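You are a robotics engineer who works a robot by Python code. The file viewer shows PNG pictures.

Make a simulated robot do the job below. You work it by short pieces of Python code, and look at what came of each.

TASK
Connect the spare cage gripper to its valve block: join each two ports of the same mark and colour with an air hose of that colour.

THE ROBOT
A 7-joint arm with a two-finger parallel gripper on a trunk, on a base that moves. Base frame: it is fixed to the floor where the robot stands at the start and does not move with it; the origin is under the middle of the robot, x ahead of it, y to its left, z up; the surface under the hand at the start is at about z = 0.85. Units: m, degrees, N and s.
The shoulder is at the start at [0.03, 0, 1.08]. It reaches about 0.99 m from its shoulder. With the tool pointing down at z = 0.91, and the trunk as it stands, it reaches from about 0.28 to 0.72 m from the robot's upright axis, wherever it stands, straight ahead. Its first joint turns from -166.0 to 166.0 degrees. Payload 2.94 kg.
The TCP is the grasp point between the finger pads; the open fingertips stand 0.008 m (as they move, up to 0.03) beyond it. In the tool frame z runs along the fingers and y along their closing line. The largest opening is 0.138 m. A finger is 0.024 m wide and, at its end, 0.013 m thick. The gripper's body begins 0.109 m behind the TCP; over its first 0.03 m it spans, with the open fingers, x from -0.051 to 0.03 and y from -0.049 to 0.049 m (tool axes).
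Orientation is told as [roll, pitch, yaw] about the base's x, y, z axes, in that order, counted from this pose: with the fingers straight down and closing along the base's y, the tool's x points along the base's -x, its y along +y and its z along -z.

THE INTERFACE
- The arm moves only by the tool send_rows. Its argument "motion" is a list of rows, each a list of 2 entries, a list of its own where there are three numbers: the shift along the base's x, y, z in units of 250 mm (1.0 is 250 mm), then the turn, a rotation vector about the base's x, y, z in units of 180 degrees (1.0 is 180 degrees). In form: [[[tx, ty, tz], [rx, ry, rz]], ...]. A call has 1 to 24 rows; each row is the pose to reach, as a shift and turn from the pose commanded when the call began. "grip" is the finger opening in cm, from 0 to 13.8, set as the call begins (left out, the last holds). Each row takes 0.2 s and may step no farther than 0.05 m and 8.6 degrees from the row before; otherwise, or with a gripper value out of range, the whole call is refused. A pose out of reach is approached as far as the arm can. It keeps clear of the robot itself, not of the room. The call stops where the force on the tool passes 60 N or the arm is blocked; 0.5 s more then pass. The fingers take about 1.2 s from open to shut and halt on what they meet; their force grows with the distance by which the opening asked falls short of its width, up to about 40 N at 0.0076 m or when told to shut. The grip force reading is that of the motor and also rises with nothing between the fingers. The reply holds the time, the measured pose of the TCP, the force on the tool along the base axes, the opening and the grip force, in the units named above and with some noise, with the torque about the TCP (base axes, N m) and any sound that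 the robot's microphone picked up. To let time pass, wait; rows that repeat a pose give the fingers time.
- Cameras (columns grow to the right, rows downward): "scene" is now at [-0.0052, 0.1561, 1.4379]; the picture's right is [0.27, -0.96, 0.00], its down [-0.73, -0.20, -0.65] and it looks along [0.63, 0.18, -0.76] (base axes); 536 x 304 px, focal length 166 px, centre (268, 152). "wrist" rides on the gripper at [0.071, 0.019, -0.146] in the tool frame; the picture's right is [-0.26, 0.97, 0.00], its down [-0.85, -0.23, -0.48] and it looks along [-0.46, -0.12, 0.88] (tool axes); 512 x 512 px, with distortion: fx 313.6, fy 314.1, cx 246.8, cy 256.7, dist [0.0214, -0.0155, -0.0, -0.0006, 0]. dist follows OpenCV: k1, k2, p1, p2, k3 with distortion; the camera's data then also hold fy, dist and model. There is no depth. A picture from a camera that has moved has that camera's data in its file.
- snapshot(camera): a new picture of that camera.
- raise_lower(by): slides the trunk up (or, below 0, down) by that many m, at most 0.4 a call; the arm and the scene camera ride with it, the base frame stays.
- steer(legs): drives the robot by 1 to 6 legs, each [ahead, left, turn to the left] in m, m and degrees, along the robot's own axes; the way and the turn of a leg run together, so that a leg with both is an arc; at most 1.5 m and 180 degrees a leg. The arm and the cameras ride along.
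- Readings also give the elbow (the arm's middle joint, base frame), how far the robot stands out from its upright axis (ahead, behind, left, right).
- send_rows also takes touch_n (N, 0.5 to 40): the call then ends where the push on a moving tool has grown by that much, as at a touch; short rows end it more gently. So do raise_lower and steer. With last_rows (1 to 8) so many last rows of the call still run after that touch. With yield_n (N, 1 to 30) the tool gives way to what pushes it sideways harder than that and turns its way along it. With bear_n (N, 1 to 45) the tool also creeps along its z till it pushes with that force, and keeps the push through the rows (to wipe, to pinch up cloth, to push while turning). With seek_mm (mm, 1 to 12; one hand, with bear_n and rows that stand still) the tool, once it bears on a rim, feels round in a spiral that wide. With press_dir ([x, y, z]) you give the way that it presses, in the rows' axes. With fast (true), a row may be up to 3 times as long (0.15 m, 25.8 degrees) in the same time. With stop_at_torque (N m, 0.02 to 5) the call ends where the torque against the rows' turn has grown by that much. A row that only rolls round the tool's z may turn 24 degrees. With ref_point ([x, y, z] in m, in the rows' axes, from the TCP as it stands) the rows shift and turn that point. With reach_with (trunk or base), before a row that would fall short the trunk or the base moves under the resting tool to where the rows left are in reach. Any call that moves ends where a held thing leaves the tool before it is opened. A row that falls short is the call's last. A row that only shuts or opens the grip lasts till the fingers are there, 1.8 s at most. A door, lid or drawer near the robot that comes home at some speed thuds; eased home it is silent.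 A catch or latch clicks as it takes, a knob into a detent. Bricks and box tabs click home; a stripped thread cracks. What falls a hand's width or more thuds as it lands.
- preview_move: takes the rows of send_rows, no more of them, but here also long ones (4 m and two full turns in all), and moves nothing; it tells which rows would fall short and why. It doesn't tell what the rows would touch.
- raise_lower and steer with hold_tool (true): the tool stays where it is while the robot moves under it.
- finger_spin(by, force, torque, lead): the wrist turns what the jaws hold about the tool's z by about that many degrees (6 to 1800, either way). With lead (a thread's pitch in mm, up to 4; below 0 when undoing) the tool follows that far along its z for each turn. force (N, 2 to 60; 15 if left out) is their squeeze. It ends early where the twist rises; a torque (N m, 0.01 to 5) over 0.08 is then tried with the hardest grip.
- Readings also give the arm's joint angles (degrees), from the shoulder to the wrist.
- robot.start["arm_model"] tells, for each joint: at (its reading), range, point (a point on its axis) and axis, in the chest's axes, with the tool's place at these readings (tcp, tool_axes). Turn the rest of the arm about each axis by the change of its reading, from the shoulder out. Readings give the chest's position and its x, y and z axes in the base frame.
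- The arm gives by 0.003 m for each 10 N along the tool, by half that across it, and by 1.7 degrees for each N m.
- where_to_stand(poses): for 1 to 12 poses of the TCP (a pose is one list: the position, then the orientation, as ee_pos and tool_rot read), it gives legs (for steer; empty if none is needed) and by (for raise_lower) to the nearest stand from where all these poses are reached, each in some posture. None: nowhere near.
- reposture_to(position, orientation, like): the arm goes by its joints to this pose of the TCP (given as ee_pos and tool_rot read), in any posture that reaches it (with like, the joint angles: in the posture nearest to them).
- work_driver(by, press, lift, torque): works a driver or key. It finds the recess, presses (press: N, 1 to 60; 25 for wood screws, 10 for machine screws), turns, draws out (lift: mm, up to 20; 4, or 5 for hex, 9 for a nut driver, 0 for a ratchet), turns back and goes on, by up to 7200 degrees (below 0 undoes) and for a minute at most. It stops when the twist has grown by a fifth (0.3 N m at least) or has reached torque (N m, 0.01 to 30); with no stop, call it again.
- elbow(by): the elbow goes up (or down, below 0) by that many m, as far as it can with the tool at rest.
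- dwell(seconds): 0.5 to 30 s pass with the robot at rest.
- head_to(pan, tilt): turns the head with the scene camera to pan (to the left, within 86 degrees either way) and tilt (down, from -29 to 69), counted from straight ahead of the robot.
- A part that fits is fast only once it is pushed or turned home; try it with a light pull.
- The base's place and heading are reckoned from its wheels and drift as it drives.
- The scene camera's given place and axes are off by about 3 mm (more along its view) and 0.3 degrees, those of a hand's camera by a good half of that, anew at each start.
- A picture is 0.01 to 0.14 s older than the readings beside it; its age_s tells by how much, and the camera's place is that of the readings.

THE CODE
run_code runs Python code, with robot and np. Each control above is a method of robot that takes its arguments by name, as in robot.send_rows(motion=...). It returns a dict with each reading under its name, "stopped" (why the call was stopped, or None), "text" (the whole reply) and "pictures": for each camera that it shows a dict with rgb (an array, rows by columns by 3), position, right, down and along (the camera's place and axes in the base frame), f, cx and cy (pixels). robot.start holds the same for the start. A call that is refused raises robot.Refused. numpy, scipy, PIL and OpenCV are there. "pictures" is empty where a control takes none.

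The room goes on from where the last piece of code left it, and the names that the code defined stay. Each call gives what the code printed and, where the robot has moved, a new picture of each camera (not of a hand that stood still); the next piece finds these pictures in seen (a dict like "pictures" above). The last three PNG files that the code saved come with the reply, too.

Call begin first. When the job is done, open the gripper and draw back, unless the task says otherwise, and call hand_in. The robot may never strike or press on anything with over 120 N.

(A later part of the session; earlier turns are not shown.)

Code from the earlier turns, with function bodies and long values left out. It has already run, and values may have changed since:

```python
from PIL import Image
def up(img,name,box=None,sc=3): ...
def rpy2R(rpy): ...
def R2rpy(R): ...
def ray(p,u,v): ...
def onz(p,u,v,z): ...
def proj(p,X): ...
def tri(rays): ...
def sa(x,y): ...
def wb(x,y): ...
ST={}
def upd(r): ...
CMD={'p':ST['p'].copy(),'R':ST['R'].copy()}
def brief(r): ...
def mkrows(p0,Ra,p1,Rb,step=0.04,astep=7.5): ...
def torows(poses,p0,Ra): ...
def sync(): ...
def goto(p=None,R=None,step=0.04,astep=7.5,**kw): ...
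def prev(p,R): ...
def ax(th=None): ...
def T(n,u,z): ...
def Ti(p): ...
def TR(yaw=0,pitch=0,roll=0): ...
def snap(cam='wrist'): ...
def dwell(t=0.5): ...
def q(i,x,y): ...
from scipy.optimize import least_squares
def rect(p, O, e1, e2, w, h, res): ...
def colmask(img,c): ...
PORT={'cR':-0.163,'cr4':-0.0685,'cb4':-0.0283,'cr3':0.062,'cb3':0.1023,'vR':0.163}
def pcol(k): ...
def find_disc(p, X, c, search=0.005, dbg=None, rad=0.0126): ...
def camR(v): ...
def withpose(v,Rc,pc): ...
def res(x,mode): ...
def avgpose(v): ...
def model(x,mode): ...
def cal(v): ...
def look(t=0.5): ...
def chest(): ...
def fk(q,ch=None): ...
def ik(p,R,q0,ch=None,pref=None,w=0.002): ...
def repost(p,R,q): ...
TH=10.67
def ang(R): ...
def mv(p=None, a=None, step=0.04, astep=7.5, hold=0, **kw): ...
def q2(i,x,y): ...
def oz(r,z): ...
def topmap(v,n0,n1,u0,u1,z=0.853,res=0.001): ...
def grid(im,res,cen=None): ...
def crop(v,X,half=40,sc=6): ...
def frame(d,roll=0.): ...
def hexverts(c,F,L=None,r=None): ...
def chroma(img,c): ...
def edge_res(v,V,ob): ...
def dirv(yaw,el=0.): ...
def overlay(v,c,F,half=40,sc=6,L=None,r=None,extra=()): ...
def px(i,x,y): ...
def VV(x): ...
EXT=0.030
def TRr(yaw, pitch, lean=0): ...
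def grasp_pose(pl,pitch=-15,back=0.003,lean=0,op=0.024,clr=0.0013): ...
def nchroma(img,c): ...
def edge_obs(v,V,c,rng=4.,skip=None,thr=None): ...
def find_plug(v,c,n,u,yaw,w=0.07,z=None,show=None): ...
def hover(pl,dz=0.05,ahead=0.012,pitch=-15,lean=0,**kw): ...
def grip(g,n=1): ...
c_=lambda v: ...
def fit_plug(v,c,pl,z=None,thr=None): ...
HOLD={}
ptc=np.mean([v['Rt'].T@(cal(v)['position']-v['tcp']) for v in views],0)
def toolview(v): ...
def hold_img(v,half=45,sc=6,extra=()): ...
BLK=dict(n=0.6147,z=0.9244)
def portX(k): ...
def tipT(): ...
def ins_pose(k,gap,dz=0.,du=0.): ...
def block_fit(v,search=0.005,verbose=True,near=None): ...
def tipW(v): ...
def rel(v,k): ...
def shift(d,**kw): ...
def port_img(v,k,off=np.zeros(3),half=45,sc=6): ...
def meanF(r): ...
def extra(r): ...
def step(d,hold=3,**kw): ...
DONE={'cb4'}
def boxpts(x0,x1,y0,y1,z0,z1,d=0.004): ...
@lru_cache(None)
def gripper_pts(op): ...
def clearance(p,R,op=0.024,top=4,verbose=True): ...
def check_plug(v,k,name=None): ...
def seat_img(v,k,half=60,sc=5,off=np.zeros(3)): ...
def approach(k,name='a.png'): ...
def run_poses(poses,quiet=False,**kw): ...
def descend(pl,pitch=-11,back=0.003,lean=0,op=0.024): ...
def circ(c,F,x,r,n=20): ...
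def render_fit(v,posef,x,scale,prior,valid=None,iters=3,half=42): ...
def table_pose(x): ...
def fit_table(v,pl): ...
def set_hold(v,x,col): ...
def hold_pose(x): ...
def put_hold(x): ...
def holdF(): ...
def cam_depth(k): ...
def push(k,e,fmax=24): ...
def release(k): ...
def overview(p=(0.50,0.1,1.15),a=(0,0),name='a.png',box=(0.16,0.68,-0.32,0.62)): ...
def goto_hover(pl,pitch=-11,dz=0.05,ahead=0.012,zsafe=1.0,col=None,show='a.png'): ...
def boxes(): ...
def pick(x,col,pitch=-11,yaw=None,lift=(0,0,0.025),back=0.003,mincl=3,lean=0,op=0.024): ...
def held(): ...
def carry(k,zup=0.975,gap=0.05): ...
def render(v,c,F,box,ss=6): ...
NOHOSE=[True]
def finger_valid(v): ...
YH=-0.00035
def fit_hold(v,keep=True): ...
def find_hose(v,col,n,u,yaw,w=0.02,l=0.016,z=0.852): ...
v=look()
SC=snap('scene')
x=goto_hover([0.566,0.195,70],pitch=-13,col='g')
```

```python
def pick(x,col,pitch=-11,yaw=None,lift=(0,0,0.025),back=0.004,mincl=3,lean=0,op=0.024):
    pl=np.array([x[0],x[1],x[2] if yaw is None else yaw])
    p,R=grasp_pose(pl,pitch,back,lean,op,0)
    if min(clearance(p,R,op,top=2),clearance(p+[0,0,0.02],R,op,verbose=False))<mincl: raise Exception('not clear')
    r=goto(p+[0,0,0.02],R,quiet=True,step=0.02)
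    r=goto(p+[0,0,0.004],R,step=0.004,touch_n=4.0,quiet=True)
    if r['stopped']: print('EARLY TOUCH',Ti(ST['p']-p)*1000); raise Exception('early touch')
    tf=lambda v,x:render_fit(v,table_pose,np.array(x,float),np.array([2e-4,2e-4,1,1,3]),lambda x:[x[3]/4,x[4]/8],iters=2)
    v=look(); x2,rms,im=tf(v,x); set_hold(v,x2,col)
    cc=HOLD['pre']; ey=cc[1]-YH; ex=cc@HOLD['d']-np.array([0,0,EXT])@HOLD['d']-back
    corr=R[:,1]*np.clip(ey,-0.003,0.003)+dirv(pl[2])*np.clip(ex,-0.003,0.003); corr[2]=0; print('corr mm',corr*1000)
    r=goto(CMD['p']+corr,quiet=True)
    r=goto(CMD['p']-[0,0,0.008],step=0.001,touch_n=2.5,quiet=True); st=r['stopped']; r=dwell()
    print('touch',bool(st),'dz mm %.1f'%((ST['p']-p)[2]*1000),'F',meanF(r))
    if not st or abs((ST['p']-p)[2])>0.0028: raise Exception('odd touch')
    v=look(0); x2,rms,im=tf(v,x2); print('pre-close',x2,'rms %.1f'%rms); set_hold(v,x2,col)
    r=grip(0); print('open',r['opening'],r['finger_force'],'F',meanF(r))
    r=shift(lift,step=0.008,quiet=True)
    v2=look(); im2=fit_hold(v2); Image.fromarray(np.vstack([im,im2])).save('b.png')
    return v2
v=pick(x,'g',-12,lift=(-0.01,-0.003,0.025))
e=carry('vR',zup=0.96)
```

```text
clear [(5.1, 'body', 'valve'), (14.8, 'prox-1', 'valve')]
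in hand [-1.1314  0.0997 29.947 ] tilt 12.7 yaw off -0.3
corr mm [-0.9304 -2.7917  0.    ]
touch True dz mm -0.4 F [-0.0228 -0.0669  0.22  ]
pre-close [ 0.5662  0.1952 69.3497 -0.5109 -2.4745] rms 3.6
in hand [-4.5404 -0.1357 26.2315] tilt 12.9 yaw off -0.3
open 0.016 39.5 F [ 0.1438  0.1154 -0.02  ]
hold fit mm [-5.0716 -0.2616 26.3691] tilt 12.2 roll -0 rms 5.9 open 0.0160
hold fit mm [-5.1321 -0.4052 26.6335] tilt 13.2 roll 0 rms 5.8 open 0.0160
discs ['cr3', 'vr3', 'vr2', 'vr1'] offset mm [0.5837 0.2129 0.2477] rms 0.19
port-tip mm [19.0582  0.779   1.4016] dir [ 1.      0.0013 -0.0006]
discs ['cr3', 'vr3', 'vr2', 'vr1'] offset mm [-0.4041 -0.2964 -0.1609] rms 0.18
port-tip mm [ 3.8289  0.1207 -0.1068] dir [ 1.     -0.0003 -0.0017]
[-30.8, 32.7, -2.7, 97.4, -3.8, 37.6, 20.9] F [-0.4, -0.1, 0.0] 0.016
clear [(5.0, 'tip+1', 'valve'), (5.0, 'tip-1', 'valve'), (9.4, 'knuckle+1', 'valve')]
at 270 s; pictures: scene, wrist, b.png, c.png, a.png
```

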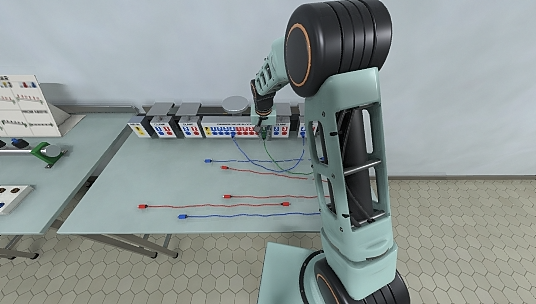

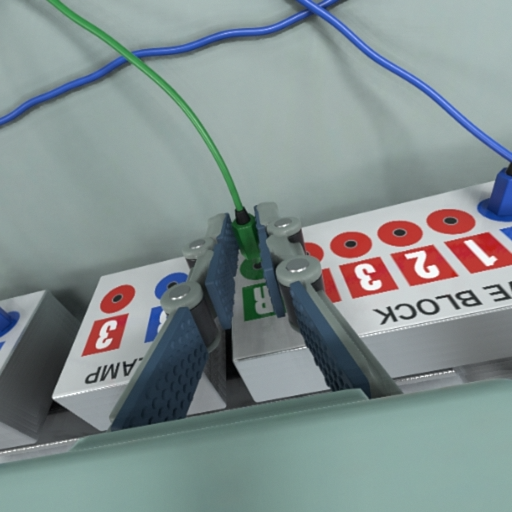

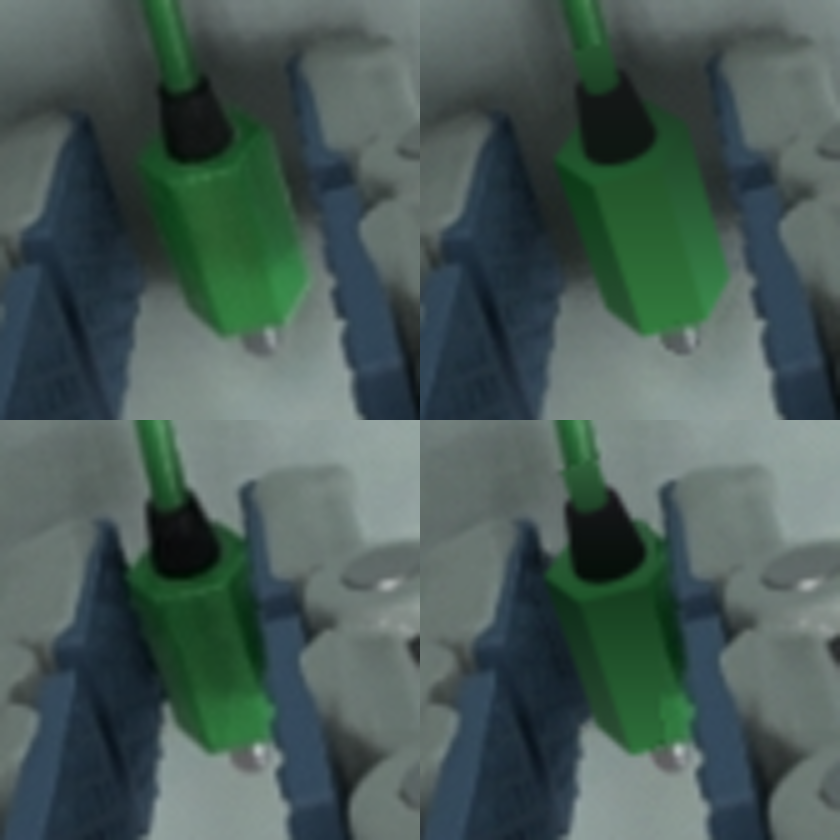

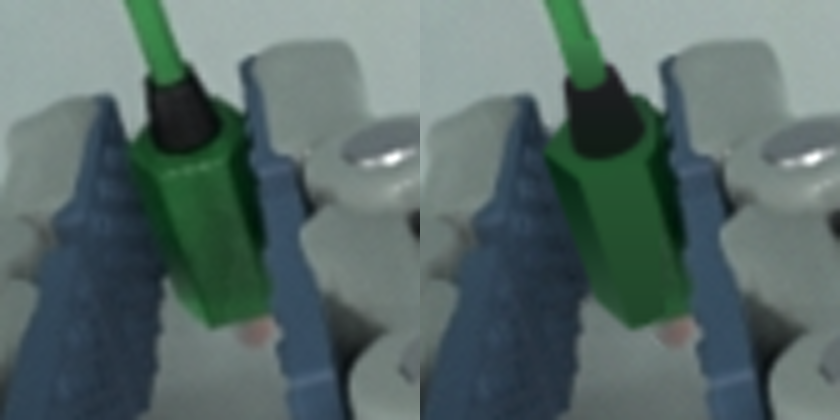

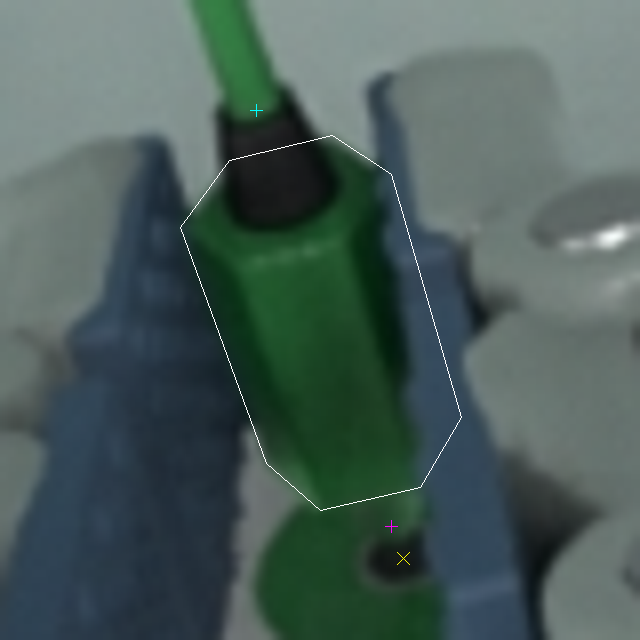

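```python
def finish(k,e):
    ok=push(k,e); print('OK' if ok else 'NOT OK',ST['r']['opening'])
    if ok:
        v=release(k); Image.fromarray(np.hstack([seat_img(v,k,half=51,sc=5),v['rgb'][:510]])).save('b.png')
    else: Image.fromarray(hold_img(look(0))).save('b.png')
    return ok
if finish('vR',e): V=overview((0.50,0.1,1.22),(15,8),box=(0.2,0.68,-0.3,0.6))
```

```text
| ['heard: snap']
0:(-0.4 0.0 -0.2) 2:(-1.4 -1.1 -0.9) 4:(-3.7 -1.7 -2.0) 6:(-5.9 -2.3 -1.1) 8:(-7.8 -2.4 0.1) 10:(-9.8 -2.3 -0.2) 12:(-12.4 -2.2 0.3) 14:(-10.3 -2.9 -0.6)SNAP 16:(-11.7 -2.5 -0.1) 18:(-15.5 -3.2 0.4) 20:(-20.4 -3.4 1.2)
seated depth [-9.8705  0.1054  0.8387] snap True
pull [ 3.5991 -0.0167 -3.08  ] depth [-9.9158  0.0669  0.6745]
rest [ 0.2922 -0.1772 -2.9   ]
OK 0.016
q [-22.8, 22.9, 0.7, 65.8, -0.3, 99.4, -2.1] elbow [0.1899, 0.0691, 1.4467]
at 286 s; pictures: scene, wrist, b.png, a.png
```

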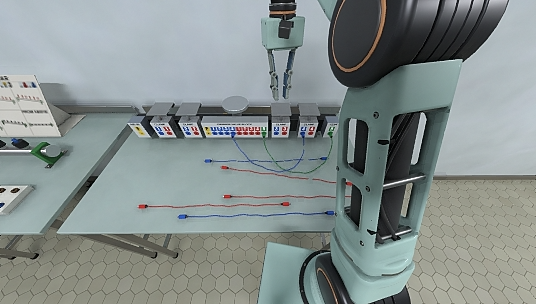

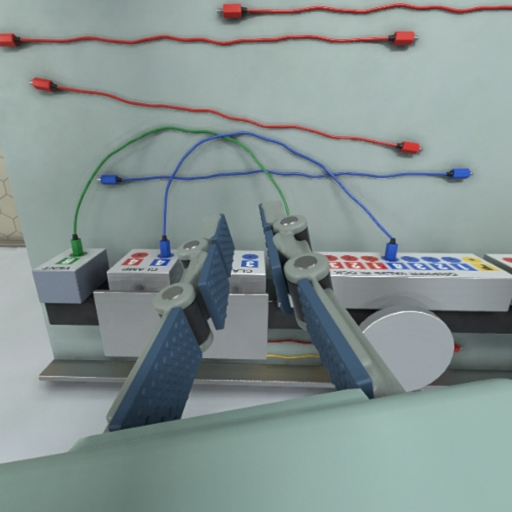

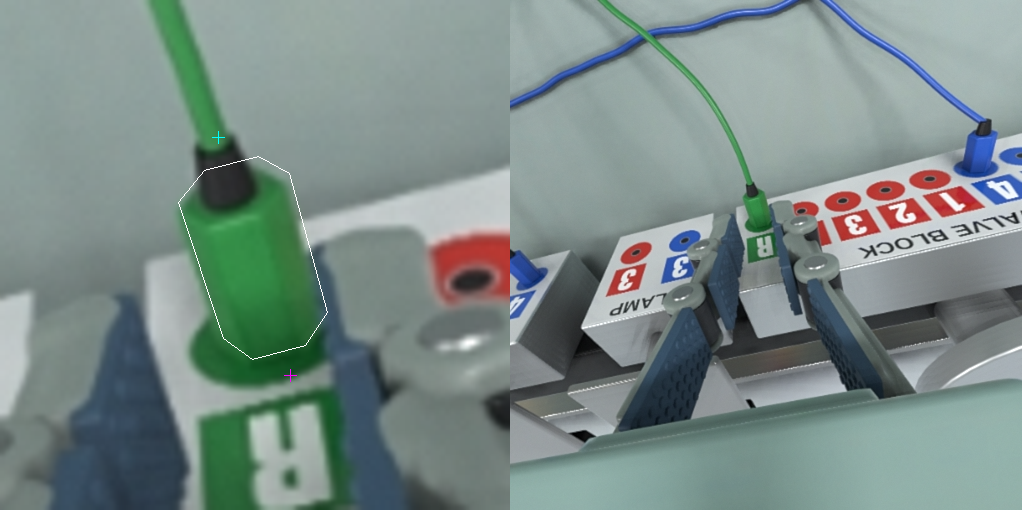

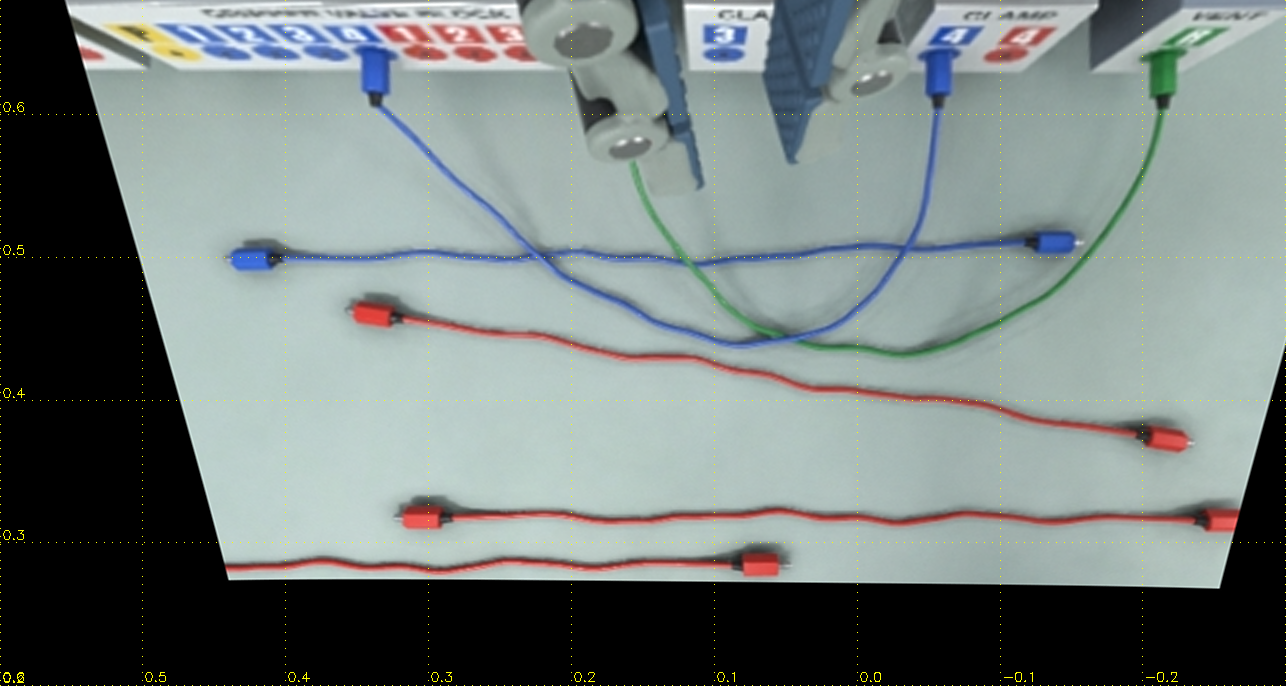

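```python
for p,a in [((0.25,-0.50,1.0),(95,-35)),((0.2,-0.47,0.98),(90,-30))]:
    q_,e1,e2=ik(T(*p),TR(*a),np.array([60,30,0,90,0,60,-140.])); print(q_,e1,e2)
r=mv((0.40,-0.3,1.15),(50,-10),quiet=True); print(r['joint angles'])
prev(T(0.25,-0.5,1.0),TR(95,-35))
```

```text
[  63.024    64.9937   11.4136   35.7628    0.6468  113.     -160.6401] 0.0005591267230073468 0.11011949148244995
[  64.1363   49.3309    1.143    66.694     7.1437   92.9394 -165.3267] 6.106031772500232e-07 0.00012459324957438383
[20.9, 15.9, -15.6, 88.4, 14.4, 78.2, -99.5]
every row is in reach
at 289 s; pictures: scene, wrist
```

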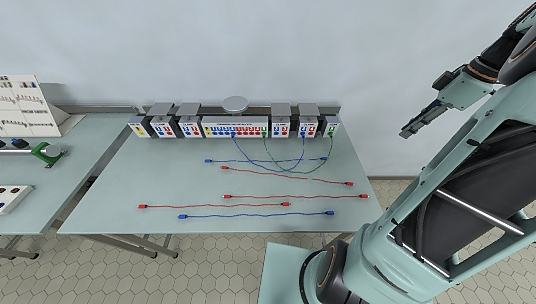

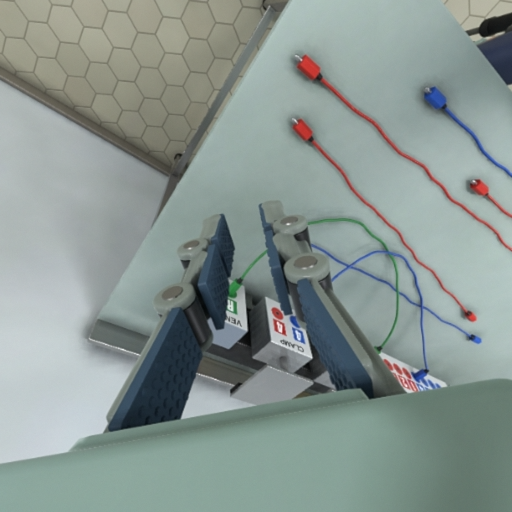

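```python
r=mv((0.19,-0.45,1.0),(88,-28),grip=9.0); print(r['joint angles'],r['elbow'])
S1=look(); Image.fromarray(S1['rgb']).rotate(195,Image.BICUBIC,expand=True).resize((1250,1250),Image.LANCZOS).save('a.png')
Image.fromarray(grid(rect(S1,T(0.1,-0.05,0.75),ax()[0],-ax()[2],0.7,0.7,0.0007),0.0035)).save('b.png')
```

```text
t 291.0 pos [ 0.27   -0.4066  0.9991] rot [0.0, -28.1, 98.8] F [0.1, -0.1, -0.3] T [0.0, 0.0, -0.02] open 0.09 ff 0.1 stop None
   | joints allow a turn about the tool's z of: [360.0, -10.0]
[55.8, 42.9, -13.3, 75.6, 15.3, 90.3, -170.3] [0.1734, -0.2284, 1.3678]
at 291 s; pictures: scene, wrist, a.png, b.png
```

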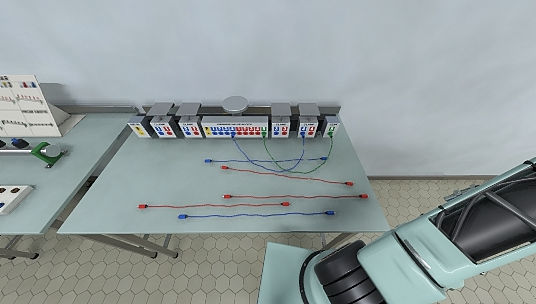

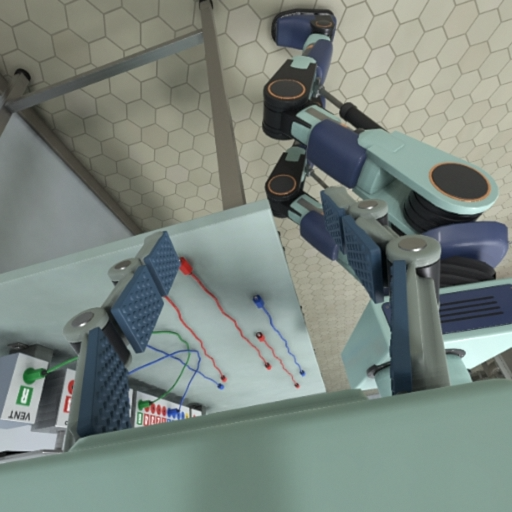

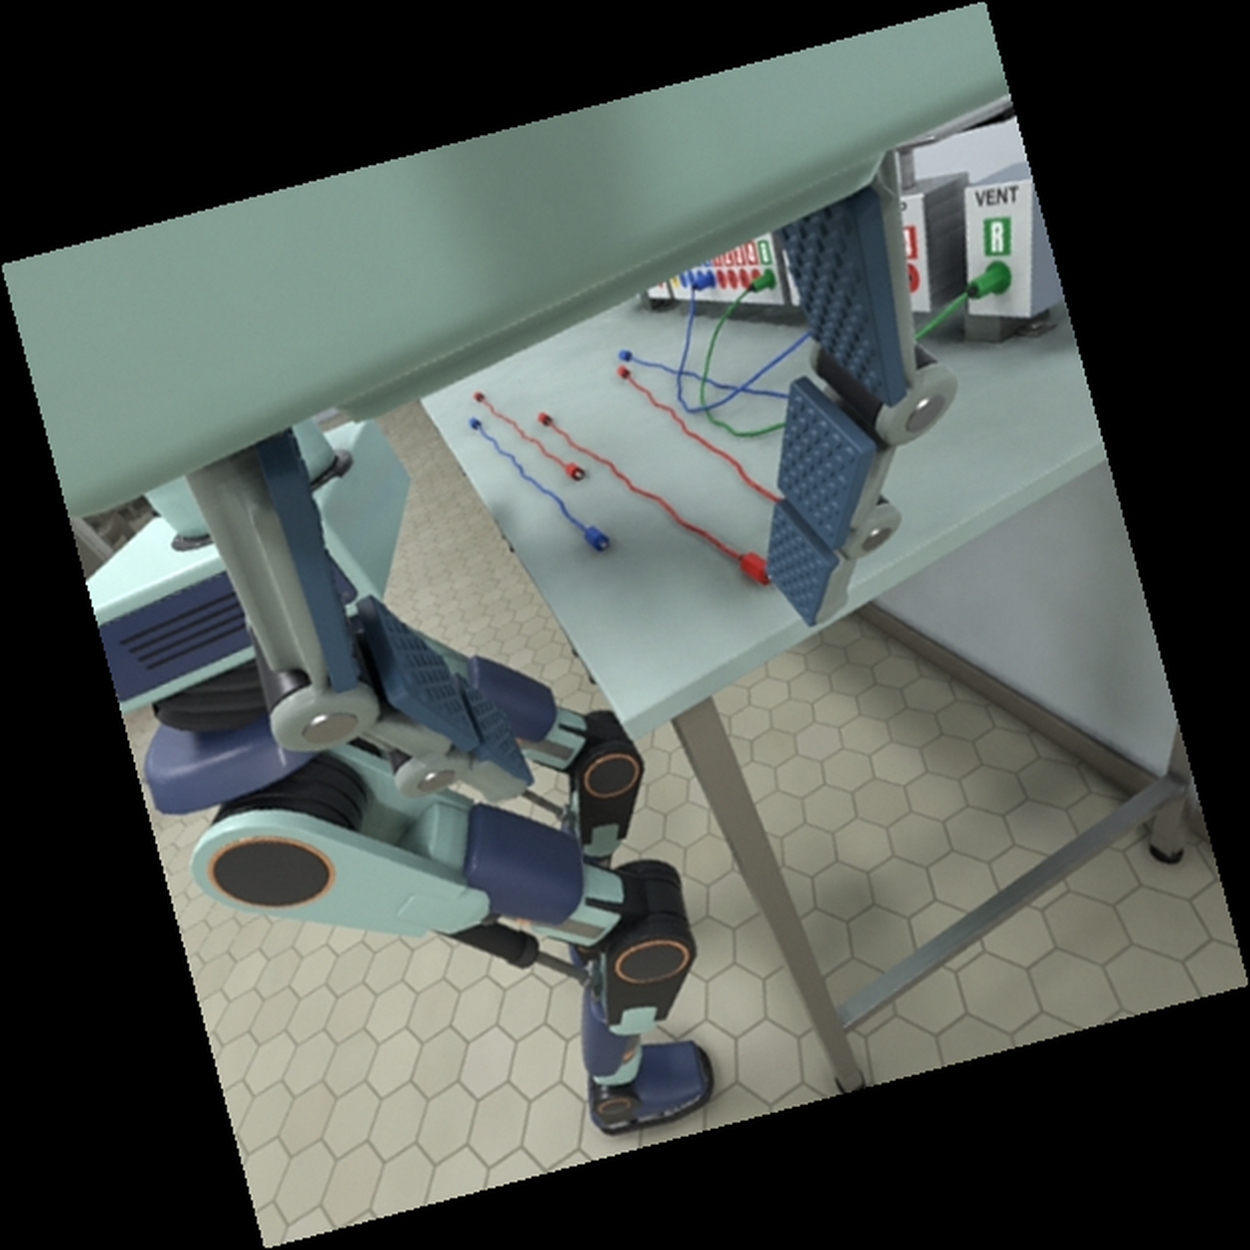

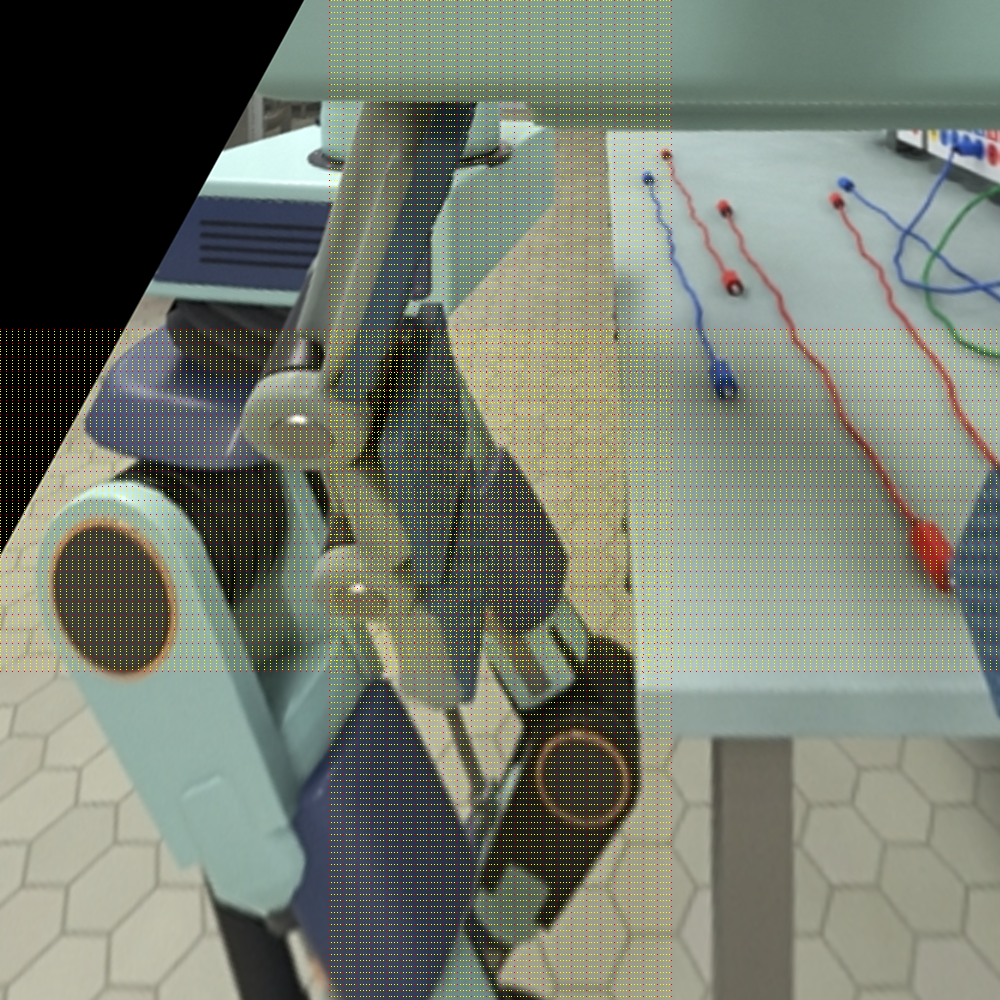

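```python
r=mv((0.40,-0.25,1.15),(40,-10),quiet=True,grip=2.4)
r=mv((0.45,0.0,1.15),(0,-10),quiet=True); print(r['joint angles'])
def walk(dn,du,dturn=0):
    h=np.radians(ST['r']['robot x, y, heading'][2]); d=T(dn,du,0)
    legs=[]
    if abs(dn)+abs(du)>0: legs.append([float(d[0]*np.cos(h)+d[1]*np.sin(h)),float(-d[0]*np.sin(h)+d[1]*np.cos(h)),0.])
    if dturn: legs.append([0.,0.,float(dturn)])
    r=upd(robot.steer(legs=legs)); sync(); brief(r); b=r['robot x, y, heading']; print('base n,u',Ti(np.array([b[0],b[1],0]))[:2],'heading',b[2],'chest z',r['chest position'][2]); return r
r=walk(0,0.33,10.87)
```

```text
[-2.6, -0.5, 8.9, 107.9, -0.2, 62.8, 1.1]
t 300.0 pos [0.3562 0.4878 1.1506] rot [0.1, -9.8, 21.4] F [-0.5, 0.0, -0.8] T [0.02, 0.02, 0.01] open 0.0241 ff 0.0 stop None
base n,u [-0.0021  0.3274] heading 10.8 chest z 1.1294
at 300 s; pictures: scene, wrist
```

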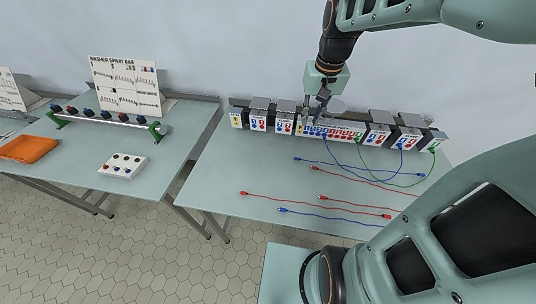

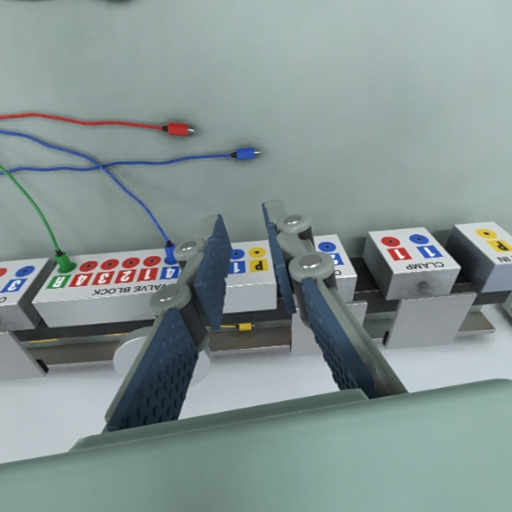

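```python
robot.head_to(pan=-5,tilt=52)
LV=[]
for u in (0.14,0.33,0.45,0.57,0.68):
    r=mv((0.51,u,1.01),(0,-18),quiet=True,grip=10); LV.append(look()); print(r['joint angles'])
N_,U_,Z_=ax()
Image.fromarray(np.vstack([rect(v,T(BLK['n'],0.40,0.94),-U_,-Z_,0.84,0.11,0.0005) for v in LV])).save('a.png')
def reloc(vs,search=0.009,free=()):
    global TH
    ob=[]
    for i,v in enumerate(vs):
        for k in PORT:
            if k in DONE: continue
            d=find_disc(v,portX(k),pcol(k),search=search)
            if d and d['n']>=42 and d['rms']<0.0002: ob.append((i,k,d['uv']))
    uc=np.mean([PORT[k] for _,k,_ in ob]); free=[k for k in free if any(o[1]==k for o in ob)]
    def P(x,k):
        u=PORT[k]+x[1]+(x[4+free.index(k)] if k in free else 0); return T(BLK['n']+x[0]-np.radians(x[3])*(PORT[k]-uc),u,BLK['z']+x[2])
    f=least_squares(lambda x:np.concatenate([proj(vs[i],P(x,k))-uv for i,k,uv in ob]),np.zeros(4+len(free)),x_scale=[1e-3]*3+[0.1]+[1e-3]*len(free),loss='soft_l1')
    print(len(ob),'obs',sorted({o[1] for o in ob}),'rms %.2f'%np.sqrt(np.mean(f.fun**2)),'dn,du,dz mm',f.x[:3]*1000,'dyaw',f.x[3],dict(zip(free,np.round(f.x[4:]*1000,1))))
    Xs={k:P(f.x,k) for k in PORT}; TH=TH+f.x[3]
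    for k in PORT: PORT[k]=Ti(Xs[k])[1]
    BLK['n']=float(np.mean([Ti(X)[0] for X in Xs.values()])); BLK['z']+=f.x[2]
    print('TH',TH,BLK,'du',PORT['vR']-0.1551)
```

```text
[21.7, 18.6, -4.7, 110.2, 16.0, 36.1, -37.4]
[-4.0, 12.8, -4.4, 118.6, 1.7, 30.6, -1.1]
[-20.4, 15.3, -4.0, 114.9, -8.0, 32.9, 23.1]
[-33.9, 21.8, -3.3, 105.0, -13.2, 38.6, 40.7]
[-43.2, 31.1, -2.5, 90.0, -14.8, 46.3, 50.5]
at 310 s; pictures: scene, wrist, a.png
```

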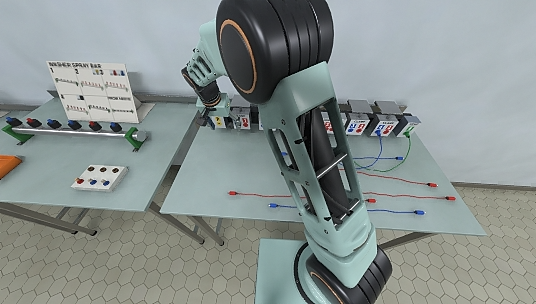

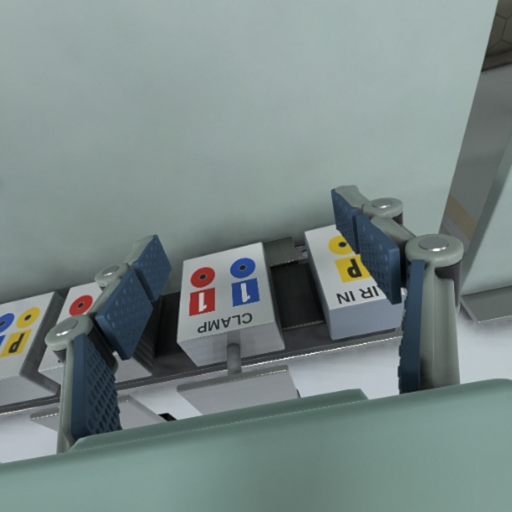

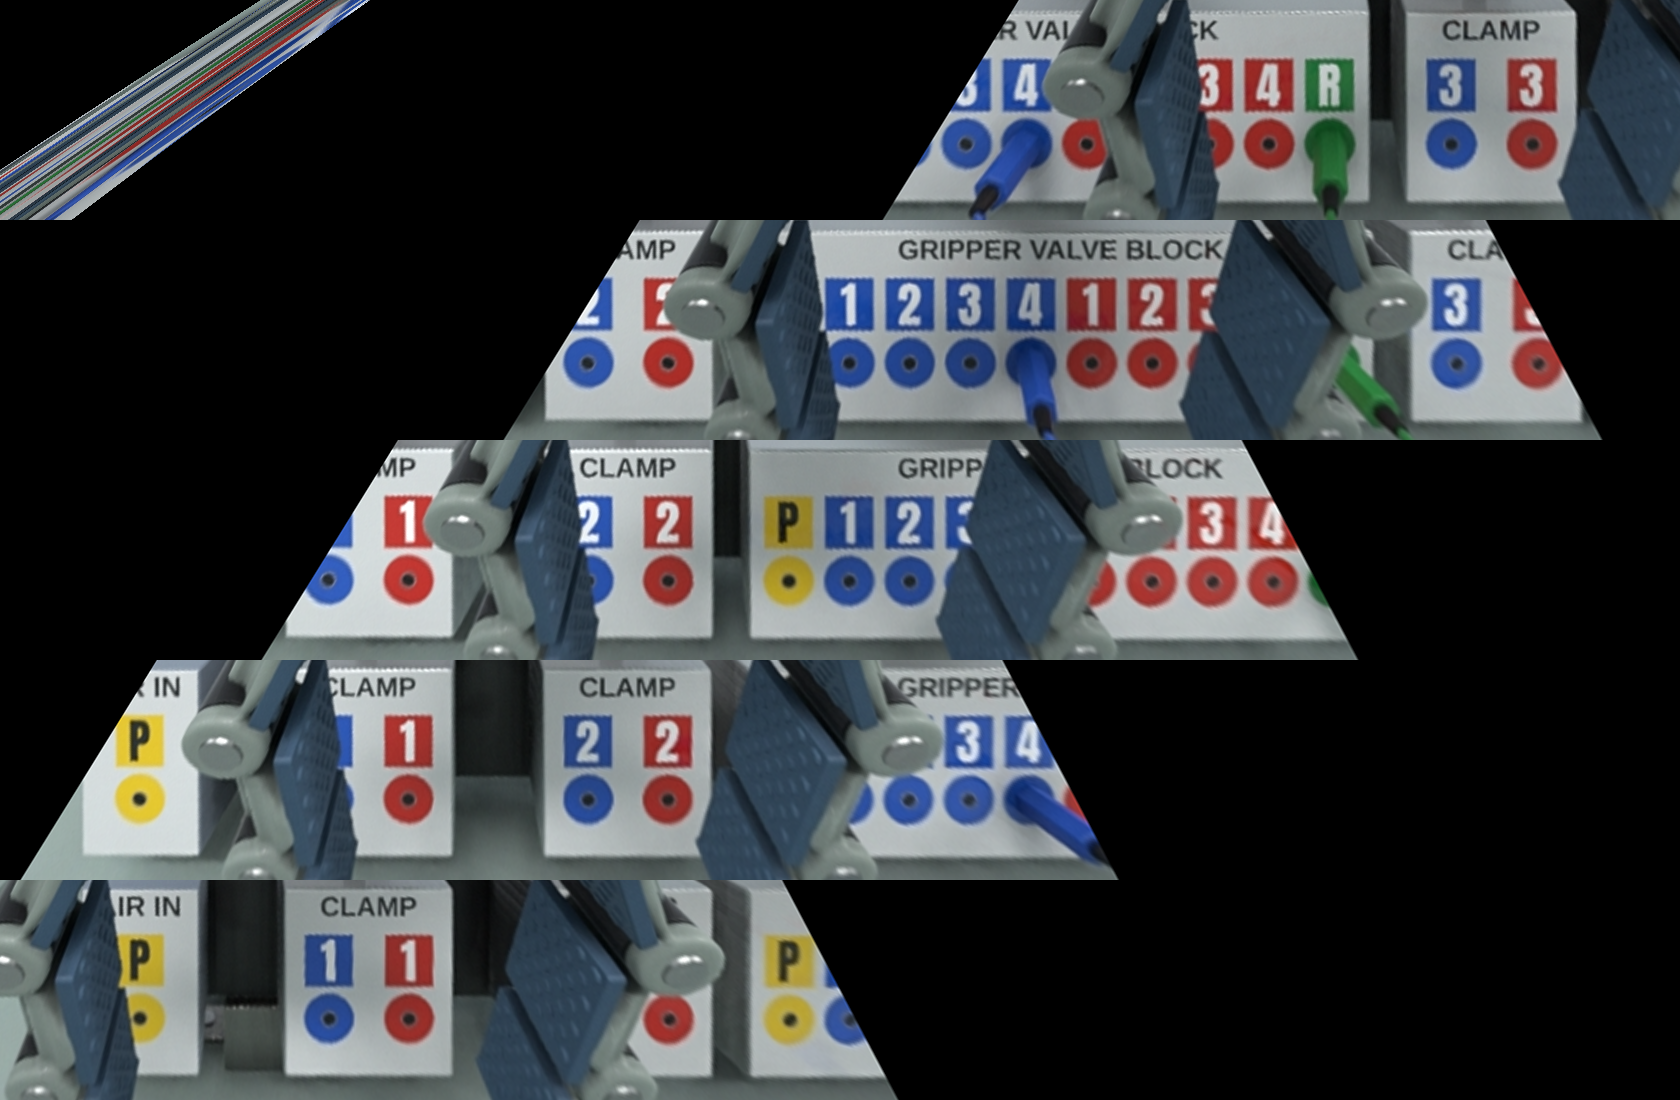

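```python
uc=0.2895
for i,k in enumerate(['vR','vr4','vr3','vr2','vr1','vb4','vb3','vb2','vb1','vP']): PORT[k]=uc+0.03*(i-4.5)
for k,d in dict(cR=-0.46,cr4=-0.365,cb4=-0.325,cr3=-0.235,cb3=-0.195,cr2=0.195,cb2=0.235,cr1=0.325,cb1=0.365,cP=0.46).items(): PORT[k]=uc+d
reloc(LV,free=('cP','cb1','cr1'))
x=goto_hover([0.5,0.425,90],col='b')
```

```text
31 obs ['cP', 'cb1', 'cb2', 'cb3', 'cr1', 'cr2', 'cr3', 'cr4', 'vP', 'vb1', 'vb2', 'vb3', 'vr1', 'vr2', 'vr3', 'vr4'] rms 0.47 dn,du,dz mm [-0.9188  0.7678  0.6429] dyaw -0.28593693385262653 {'cP': np.float64(0.3), 'cb1': np.float64(0.1), 'cr1': np.float64(0.4)}
TH 10.384063066147373 {'n': 0.6119899447494568, 'z': np.float64(0.9250429375110875)} du 0.0032239009888530012
q [14.5, 32.4, 25.8, 105.7, -3.9, 43.3, -79.1] elbow [0.1851, 0.3305, 1.417]
plug b n,u,yaw [ 0.4944  0.4246 91.5525] rms 0.68 pts 54 score 49
table fit n,u,yaw,el,roll [ 0.4946  0.4241 91.5025  1.0187  0.2572] rms 4.2
clear [(65.8, 'body', 'valve'), (71.2, 'body', 'c2'), (78.0, 'body', 'vb4')]
at 315 s; pictures: scene, wrist, a.png
```

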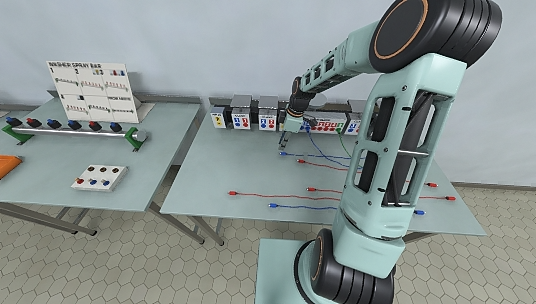

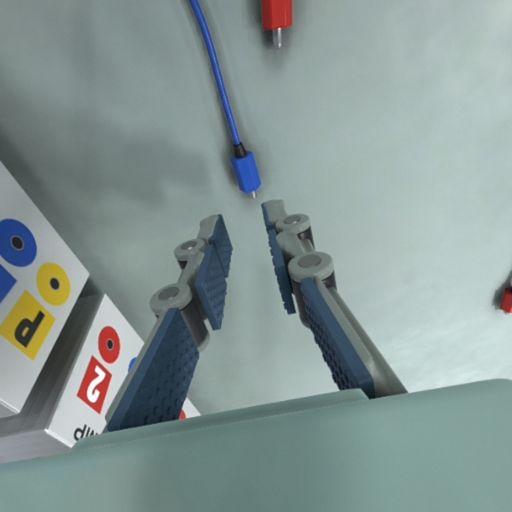

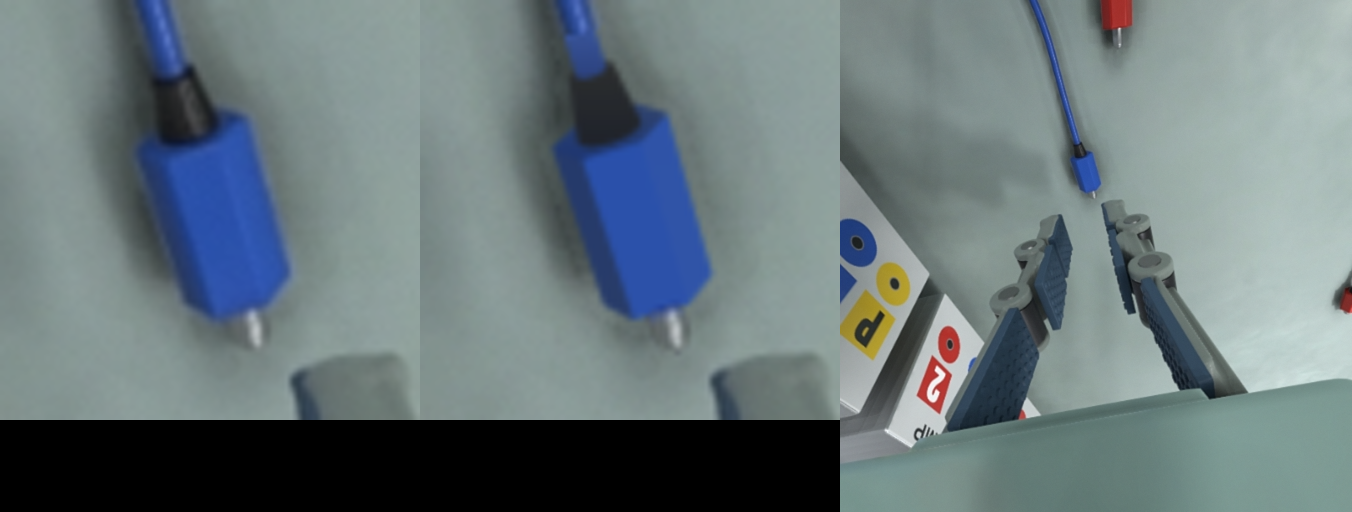

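```python
v=pick(x,'b',-11)
r=mv((0.492,0.84,0.915),(90,-11),step=0.02,touch_n=4); print(r['joint angles'],r['elbow']); held()
SC=snap('scene'); up(SC['rgb'],'a.png',(150,80,470,240),4)
```

```text
clear [(65.8, 'body', 'valve'), (71.4, 'body', 'c2')]
in hand [-3.4653 -0.4655 28.4964] tilt 10.0 yaw off 0.3
corr mm [ 0.2877 -0.8058  0.    ]
touch True dz mm 0.2 F [ 0.4217 -0.3619  0.63  ]
pre-close [ 0.4944  0.4231 92.2131  1.8989 -1.4599] rms 3.8
in hand [-5.5473  0.1994 26.4044] tilt 8.9 yaw off 0.8
open 0.0152 39.6 F [ 0.2531 -0.0057  1.58  ]
hold fit mm [-5.2459 -0.1206 26.8527] tilt 8.0 roll 19 rms 5.4 open 0.0152
t 340.2 pos [0.332  0.9158 0.9143] rot [0.0, -11.4, 100.5] F [-0.4, -0.3, 1.0] T [0.02, -0.02, -0.03] open 0.0152 ff 39.5 stop None
   | joints allow a turn about the tool's z of: [240.0, -150.0]
[-34.6, 58.9, 20.2, 57.1, -10.7, 58.0, -40.4] [0.1847, 0.5672, 1.2889]
at 340 s; pictures: scene, wrist, b.png, a.png
```

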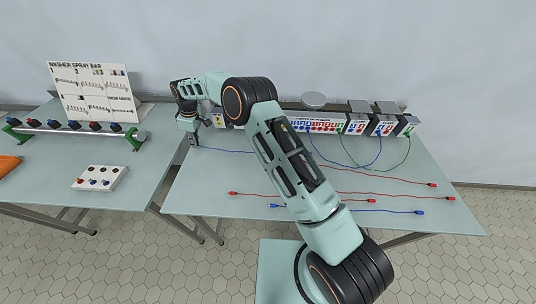

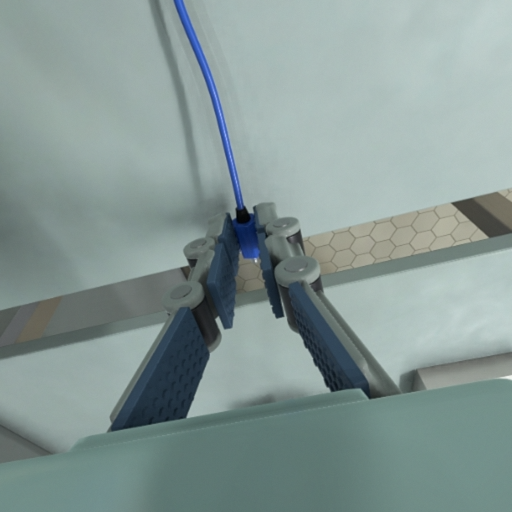

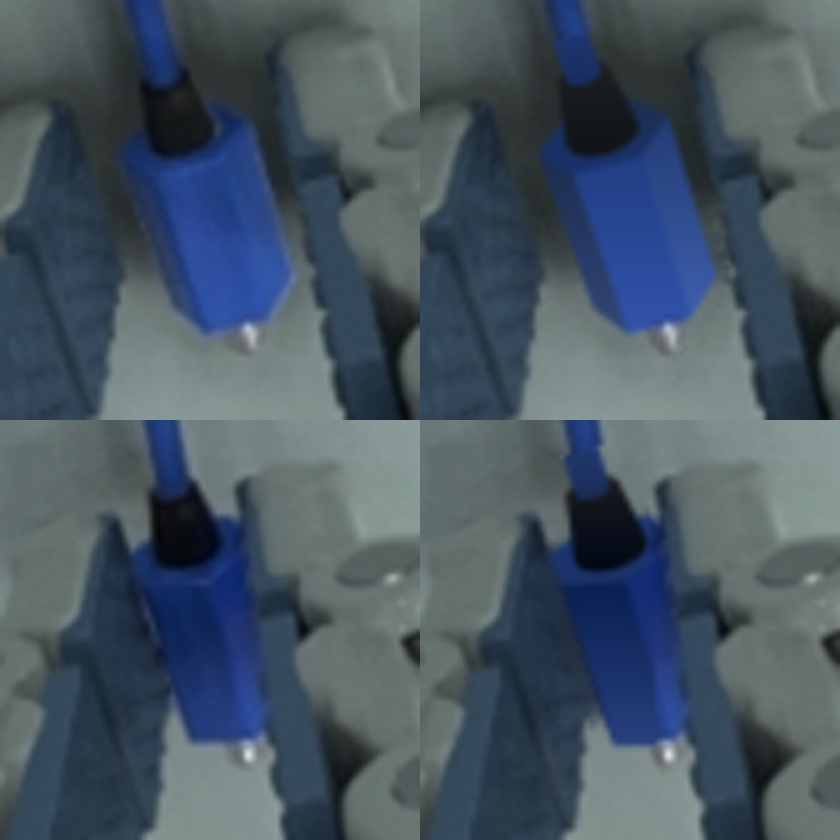

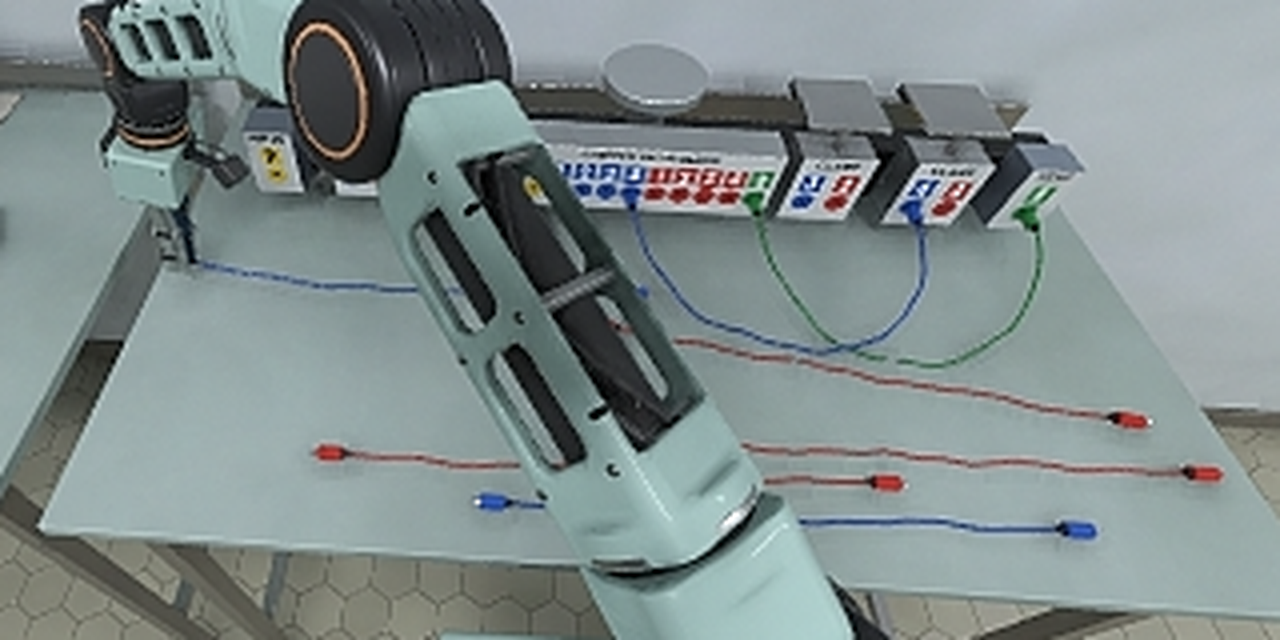

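```python
def fit_hold(v,keep=True):
    tv=toolview(v); op=v['open']; valid=finger_valid(v); x0=HOLD['x0']; los=x0[:3]-ptc; los/=np.linalg.norm(los); best=None
    for nh in (False,True):
      NOHOSE[0]=nh
      for rl in ([0] if op>0.0158 else [30] if op<0.0148 else [0,30]):
        flat=rl==30; xs=HOLD['x'].copy(); xs[4]=rl; xs[1]=YH
        o=render_fit(tv,hold_pose,xs,np.array([2e-4,2e-4,2e-4,1,3]),lambda x:[(x[:3]-x0[:3])@los/(0.0007 if flat else 0.0002),(x[1]-YH)/(0.00006 if flat else 0.0002),(x[3]-x0[3])/(1.0 if flat else 2),(x[4]-rl)/(3 if flat else 30)],valid=valid,iters=2)
        if best is None or o[1]<best[1]: best=o
    NOHOSE[0]=False
    x,rms,im=best
    print('hold fit mm',x[:3]*1000,'tilt %.1f roll %.0f rms %.1f open %.4f'%(x[3],x[4],rms,op))
    if keep: put_hold(x)
    return im
def approach(k,name='a.png',gap=0.010):
    p,R,pit=ins_pose(k,gap); r=mv(Ti(p),(0,pit),step=0.008,quiet=True,touch_n=4)
    if r['stopped']: print('touched on the way down',r['force']); raise Exception('touch')
    v=look(); e,off=rel(v,k)
    r=shift(e-[0.004,0,0],step=0.005,quiet=True)
    v=look(); e,off=rel(v,k)
    if np.hypot(e[1],e[2])>0.0008:
        r=shift([0,e[1]*0.8,e[2]*0.8],quiet=True); v=look(); e,off=rel(v,k)
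    print(r['joint angles'],'F',r['force'],r['opening']); clearance(ST['p']+T(e[0]+0.009,e[1],e[2]),ST['R'],0.016,4)
    Image.fromarray(np.hstack([port_img(v,k,off,32,8),v['rgb']])).save(name); held()
    ST['e']=e; ST['v']=v
    return e
def carry(k,zup=0.985,gap=0.012):
    c=Ti(CMD['p']); a=ang(CMD['R'])
    mv((min(c[0],0.53),c[1],max(c[2],zup-0.02)),a,step=0.02,quiet=True); held()
    p,R,pit=ins_pose(k,0.06); p=Ti(p)
    mv((p[0],p[1],zup),(0,pit),step=0.025,astep=6,quiet=True); held()
    p,R,pit=ins_pose(k,0.02); p=Ti(p)
    mv((p[0],p[1],zup),(0,pit),step=0.02,quiet=True)
    v=look(); held(); im=fit_hold(v); Image.fromarray(im).save('c.png')
    p,R,pit=ins_pose(k,gap); p=Ti(p)
    mv((p[0],p[1],zup-0.005),(0,pit),step=0.02,quiet=True)
    return approach(k)
e=carry('cb1')
```

```text
hold fit mm [-5.8166 -0.3891 28.2904] tilt 7.2 roll 20 rms 6.5 open 0.0152
discs ['cP', 'cb1', 'cb2', 'cr2'] offset mm [ 0.1495 -0.3561  0.2765] rms 0.30
port-tip mm [ 9.9035 -0.5733  0.2196] dir [1.     0.0048 0.0068]
discs ['cP', 'cb2', 'cr2'] offset mm [ 0.1882 -0.1641  0.1986] rms 0.23
port-tip mm [ 3.7904 -0.0293  0.3891] dir [0.9999 0.0044 0.0069]
[-35.1, 47.0, -4.9, 70.2, -0.8, 56.6, 32.5] F [0.3, 0.3, 0.3] 0.0152
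clear [(5.7, 'tip-1', 'c1'), (5.9, 'tip+1', 'c1'), (7.2, 'knuckle-1', 'c1'), (7.4, 'knuckle+1', 'c1')]
at 350 s; pictures: scene, wrist, c.png, a.png
```

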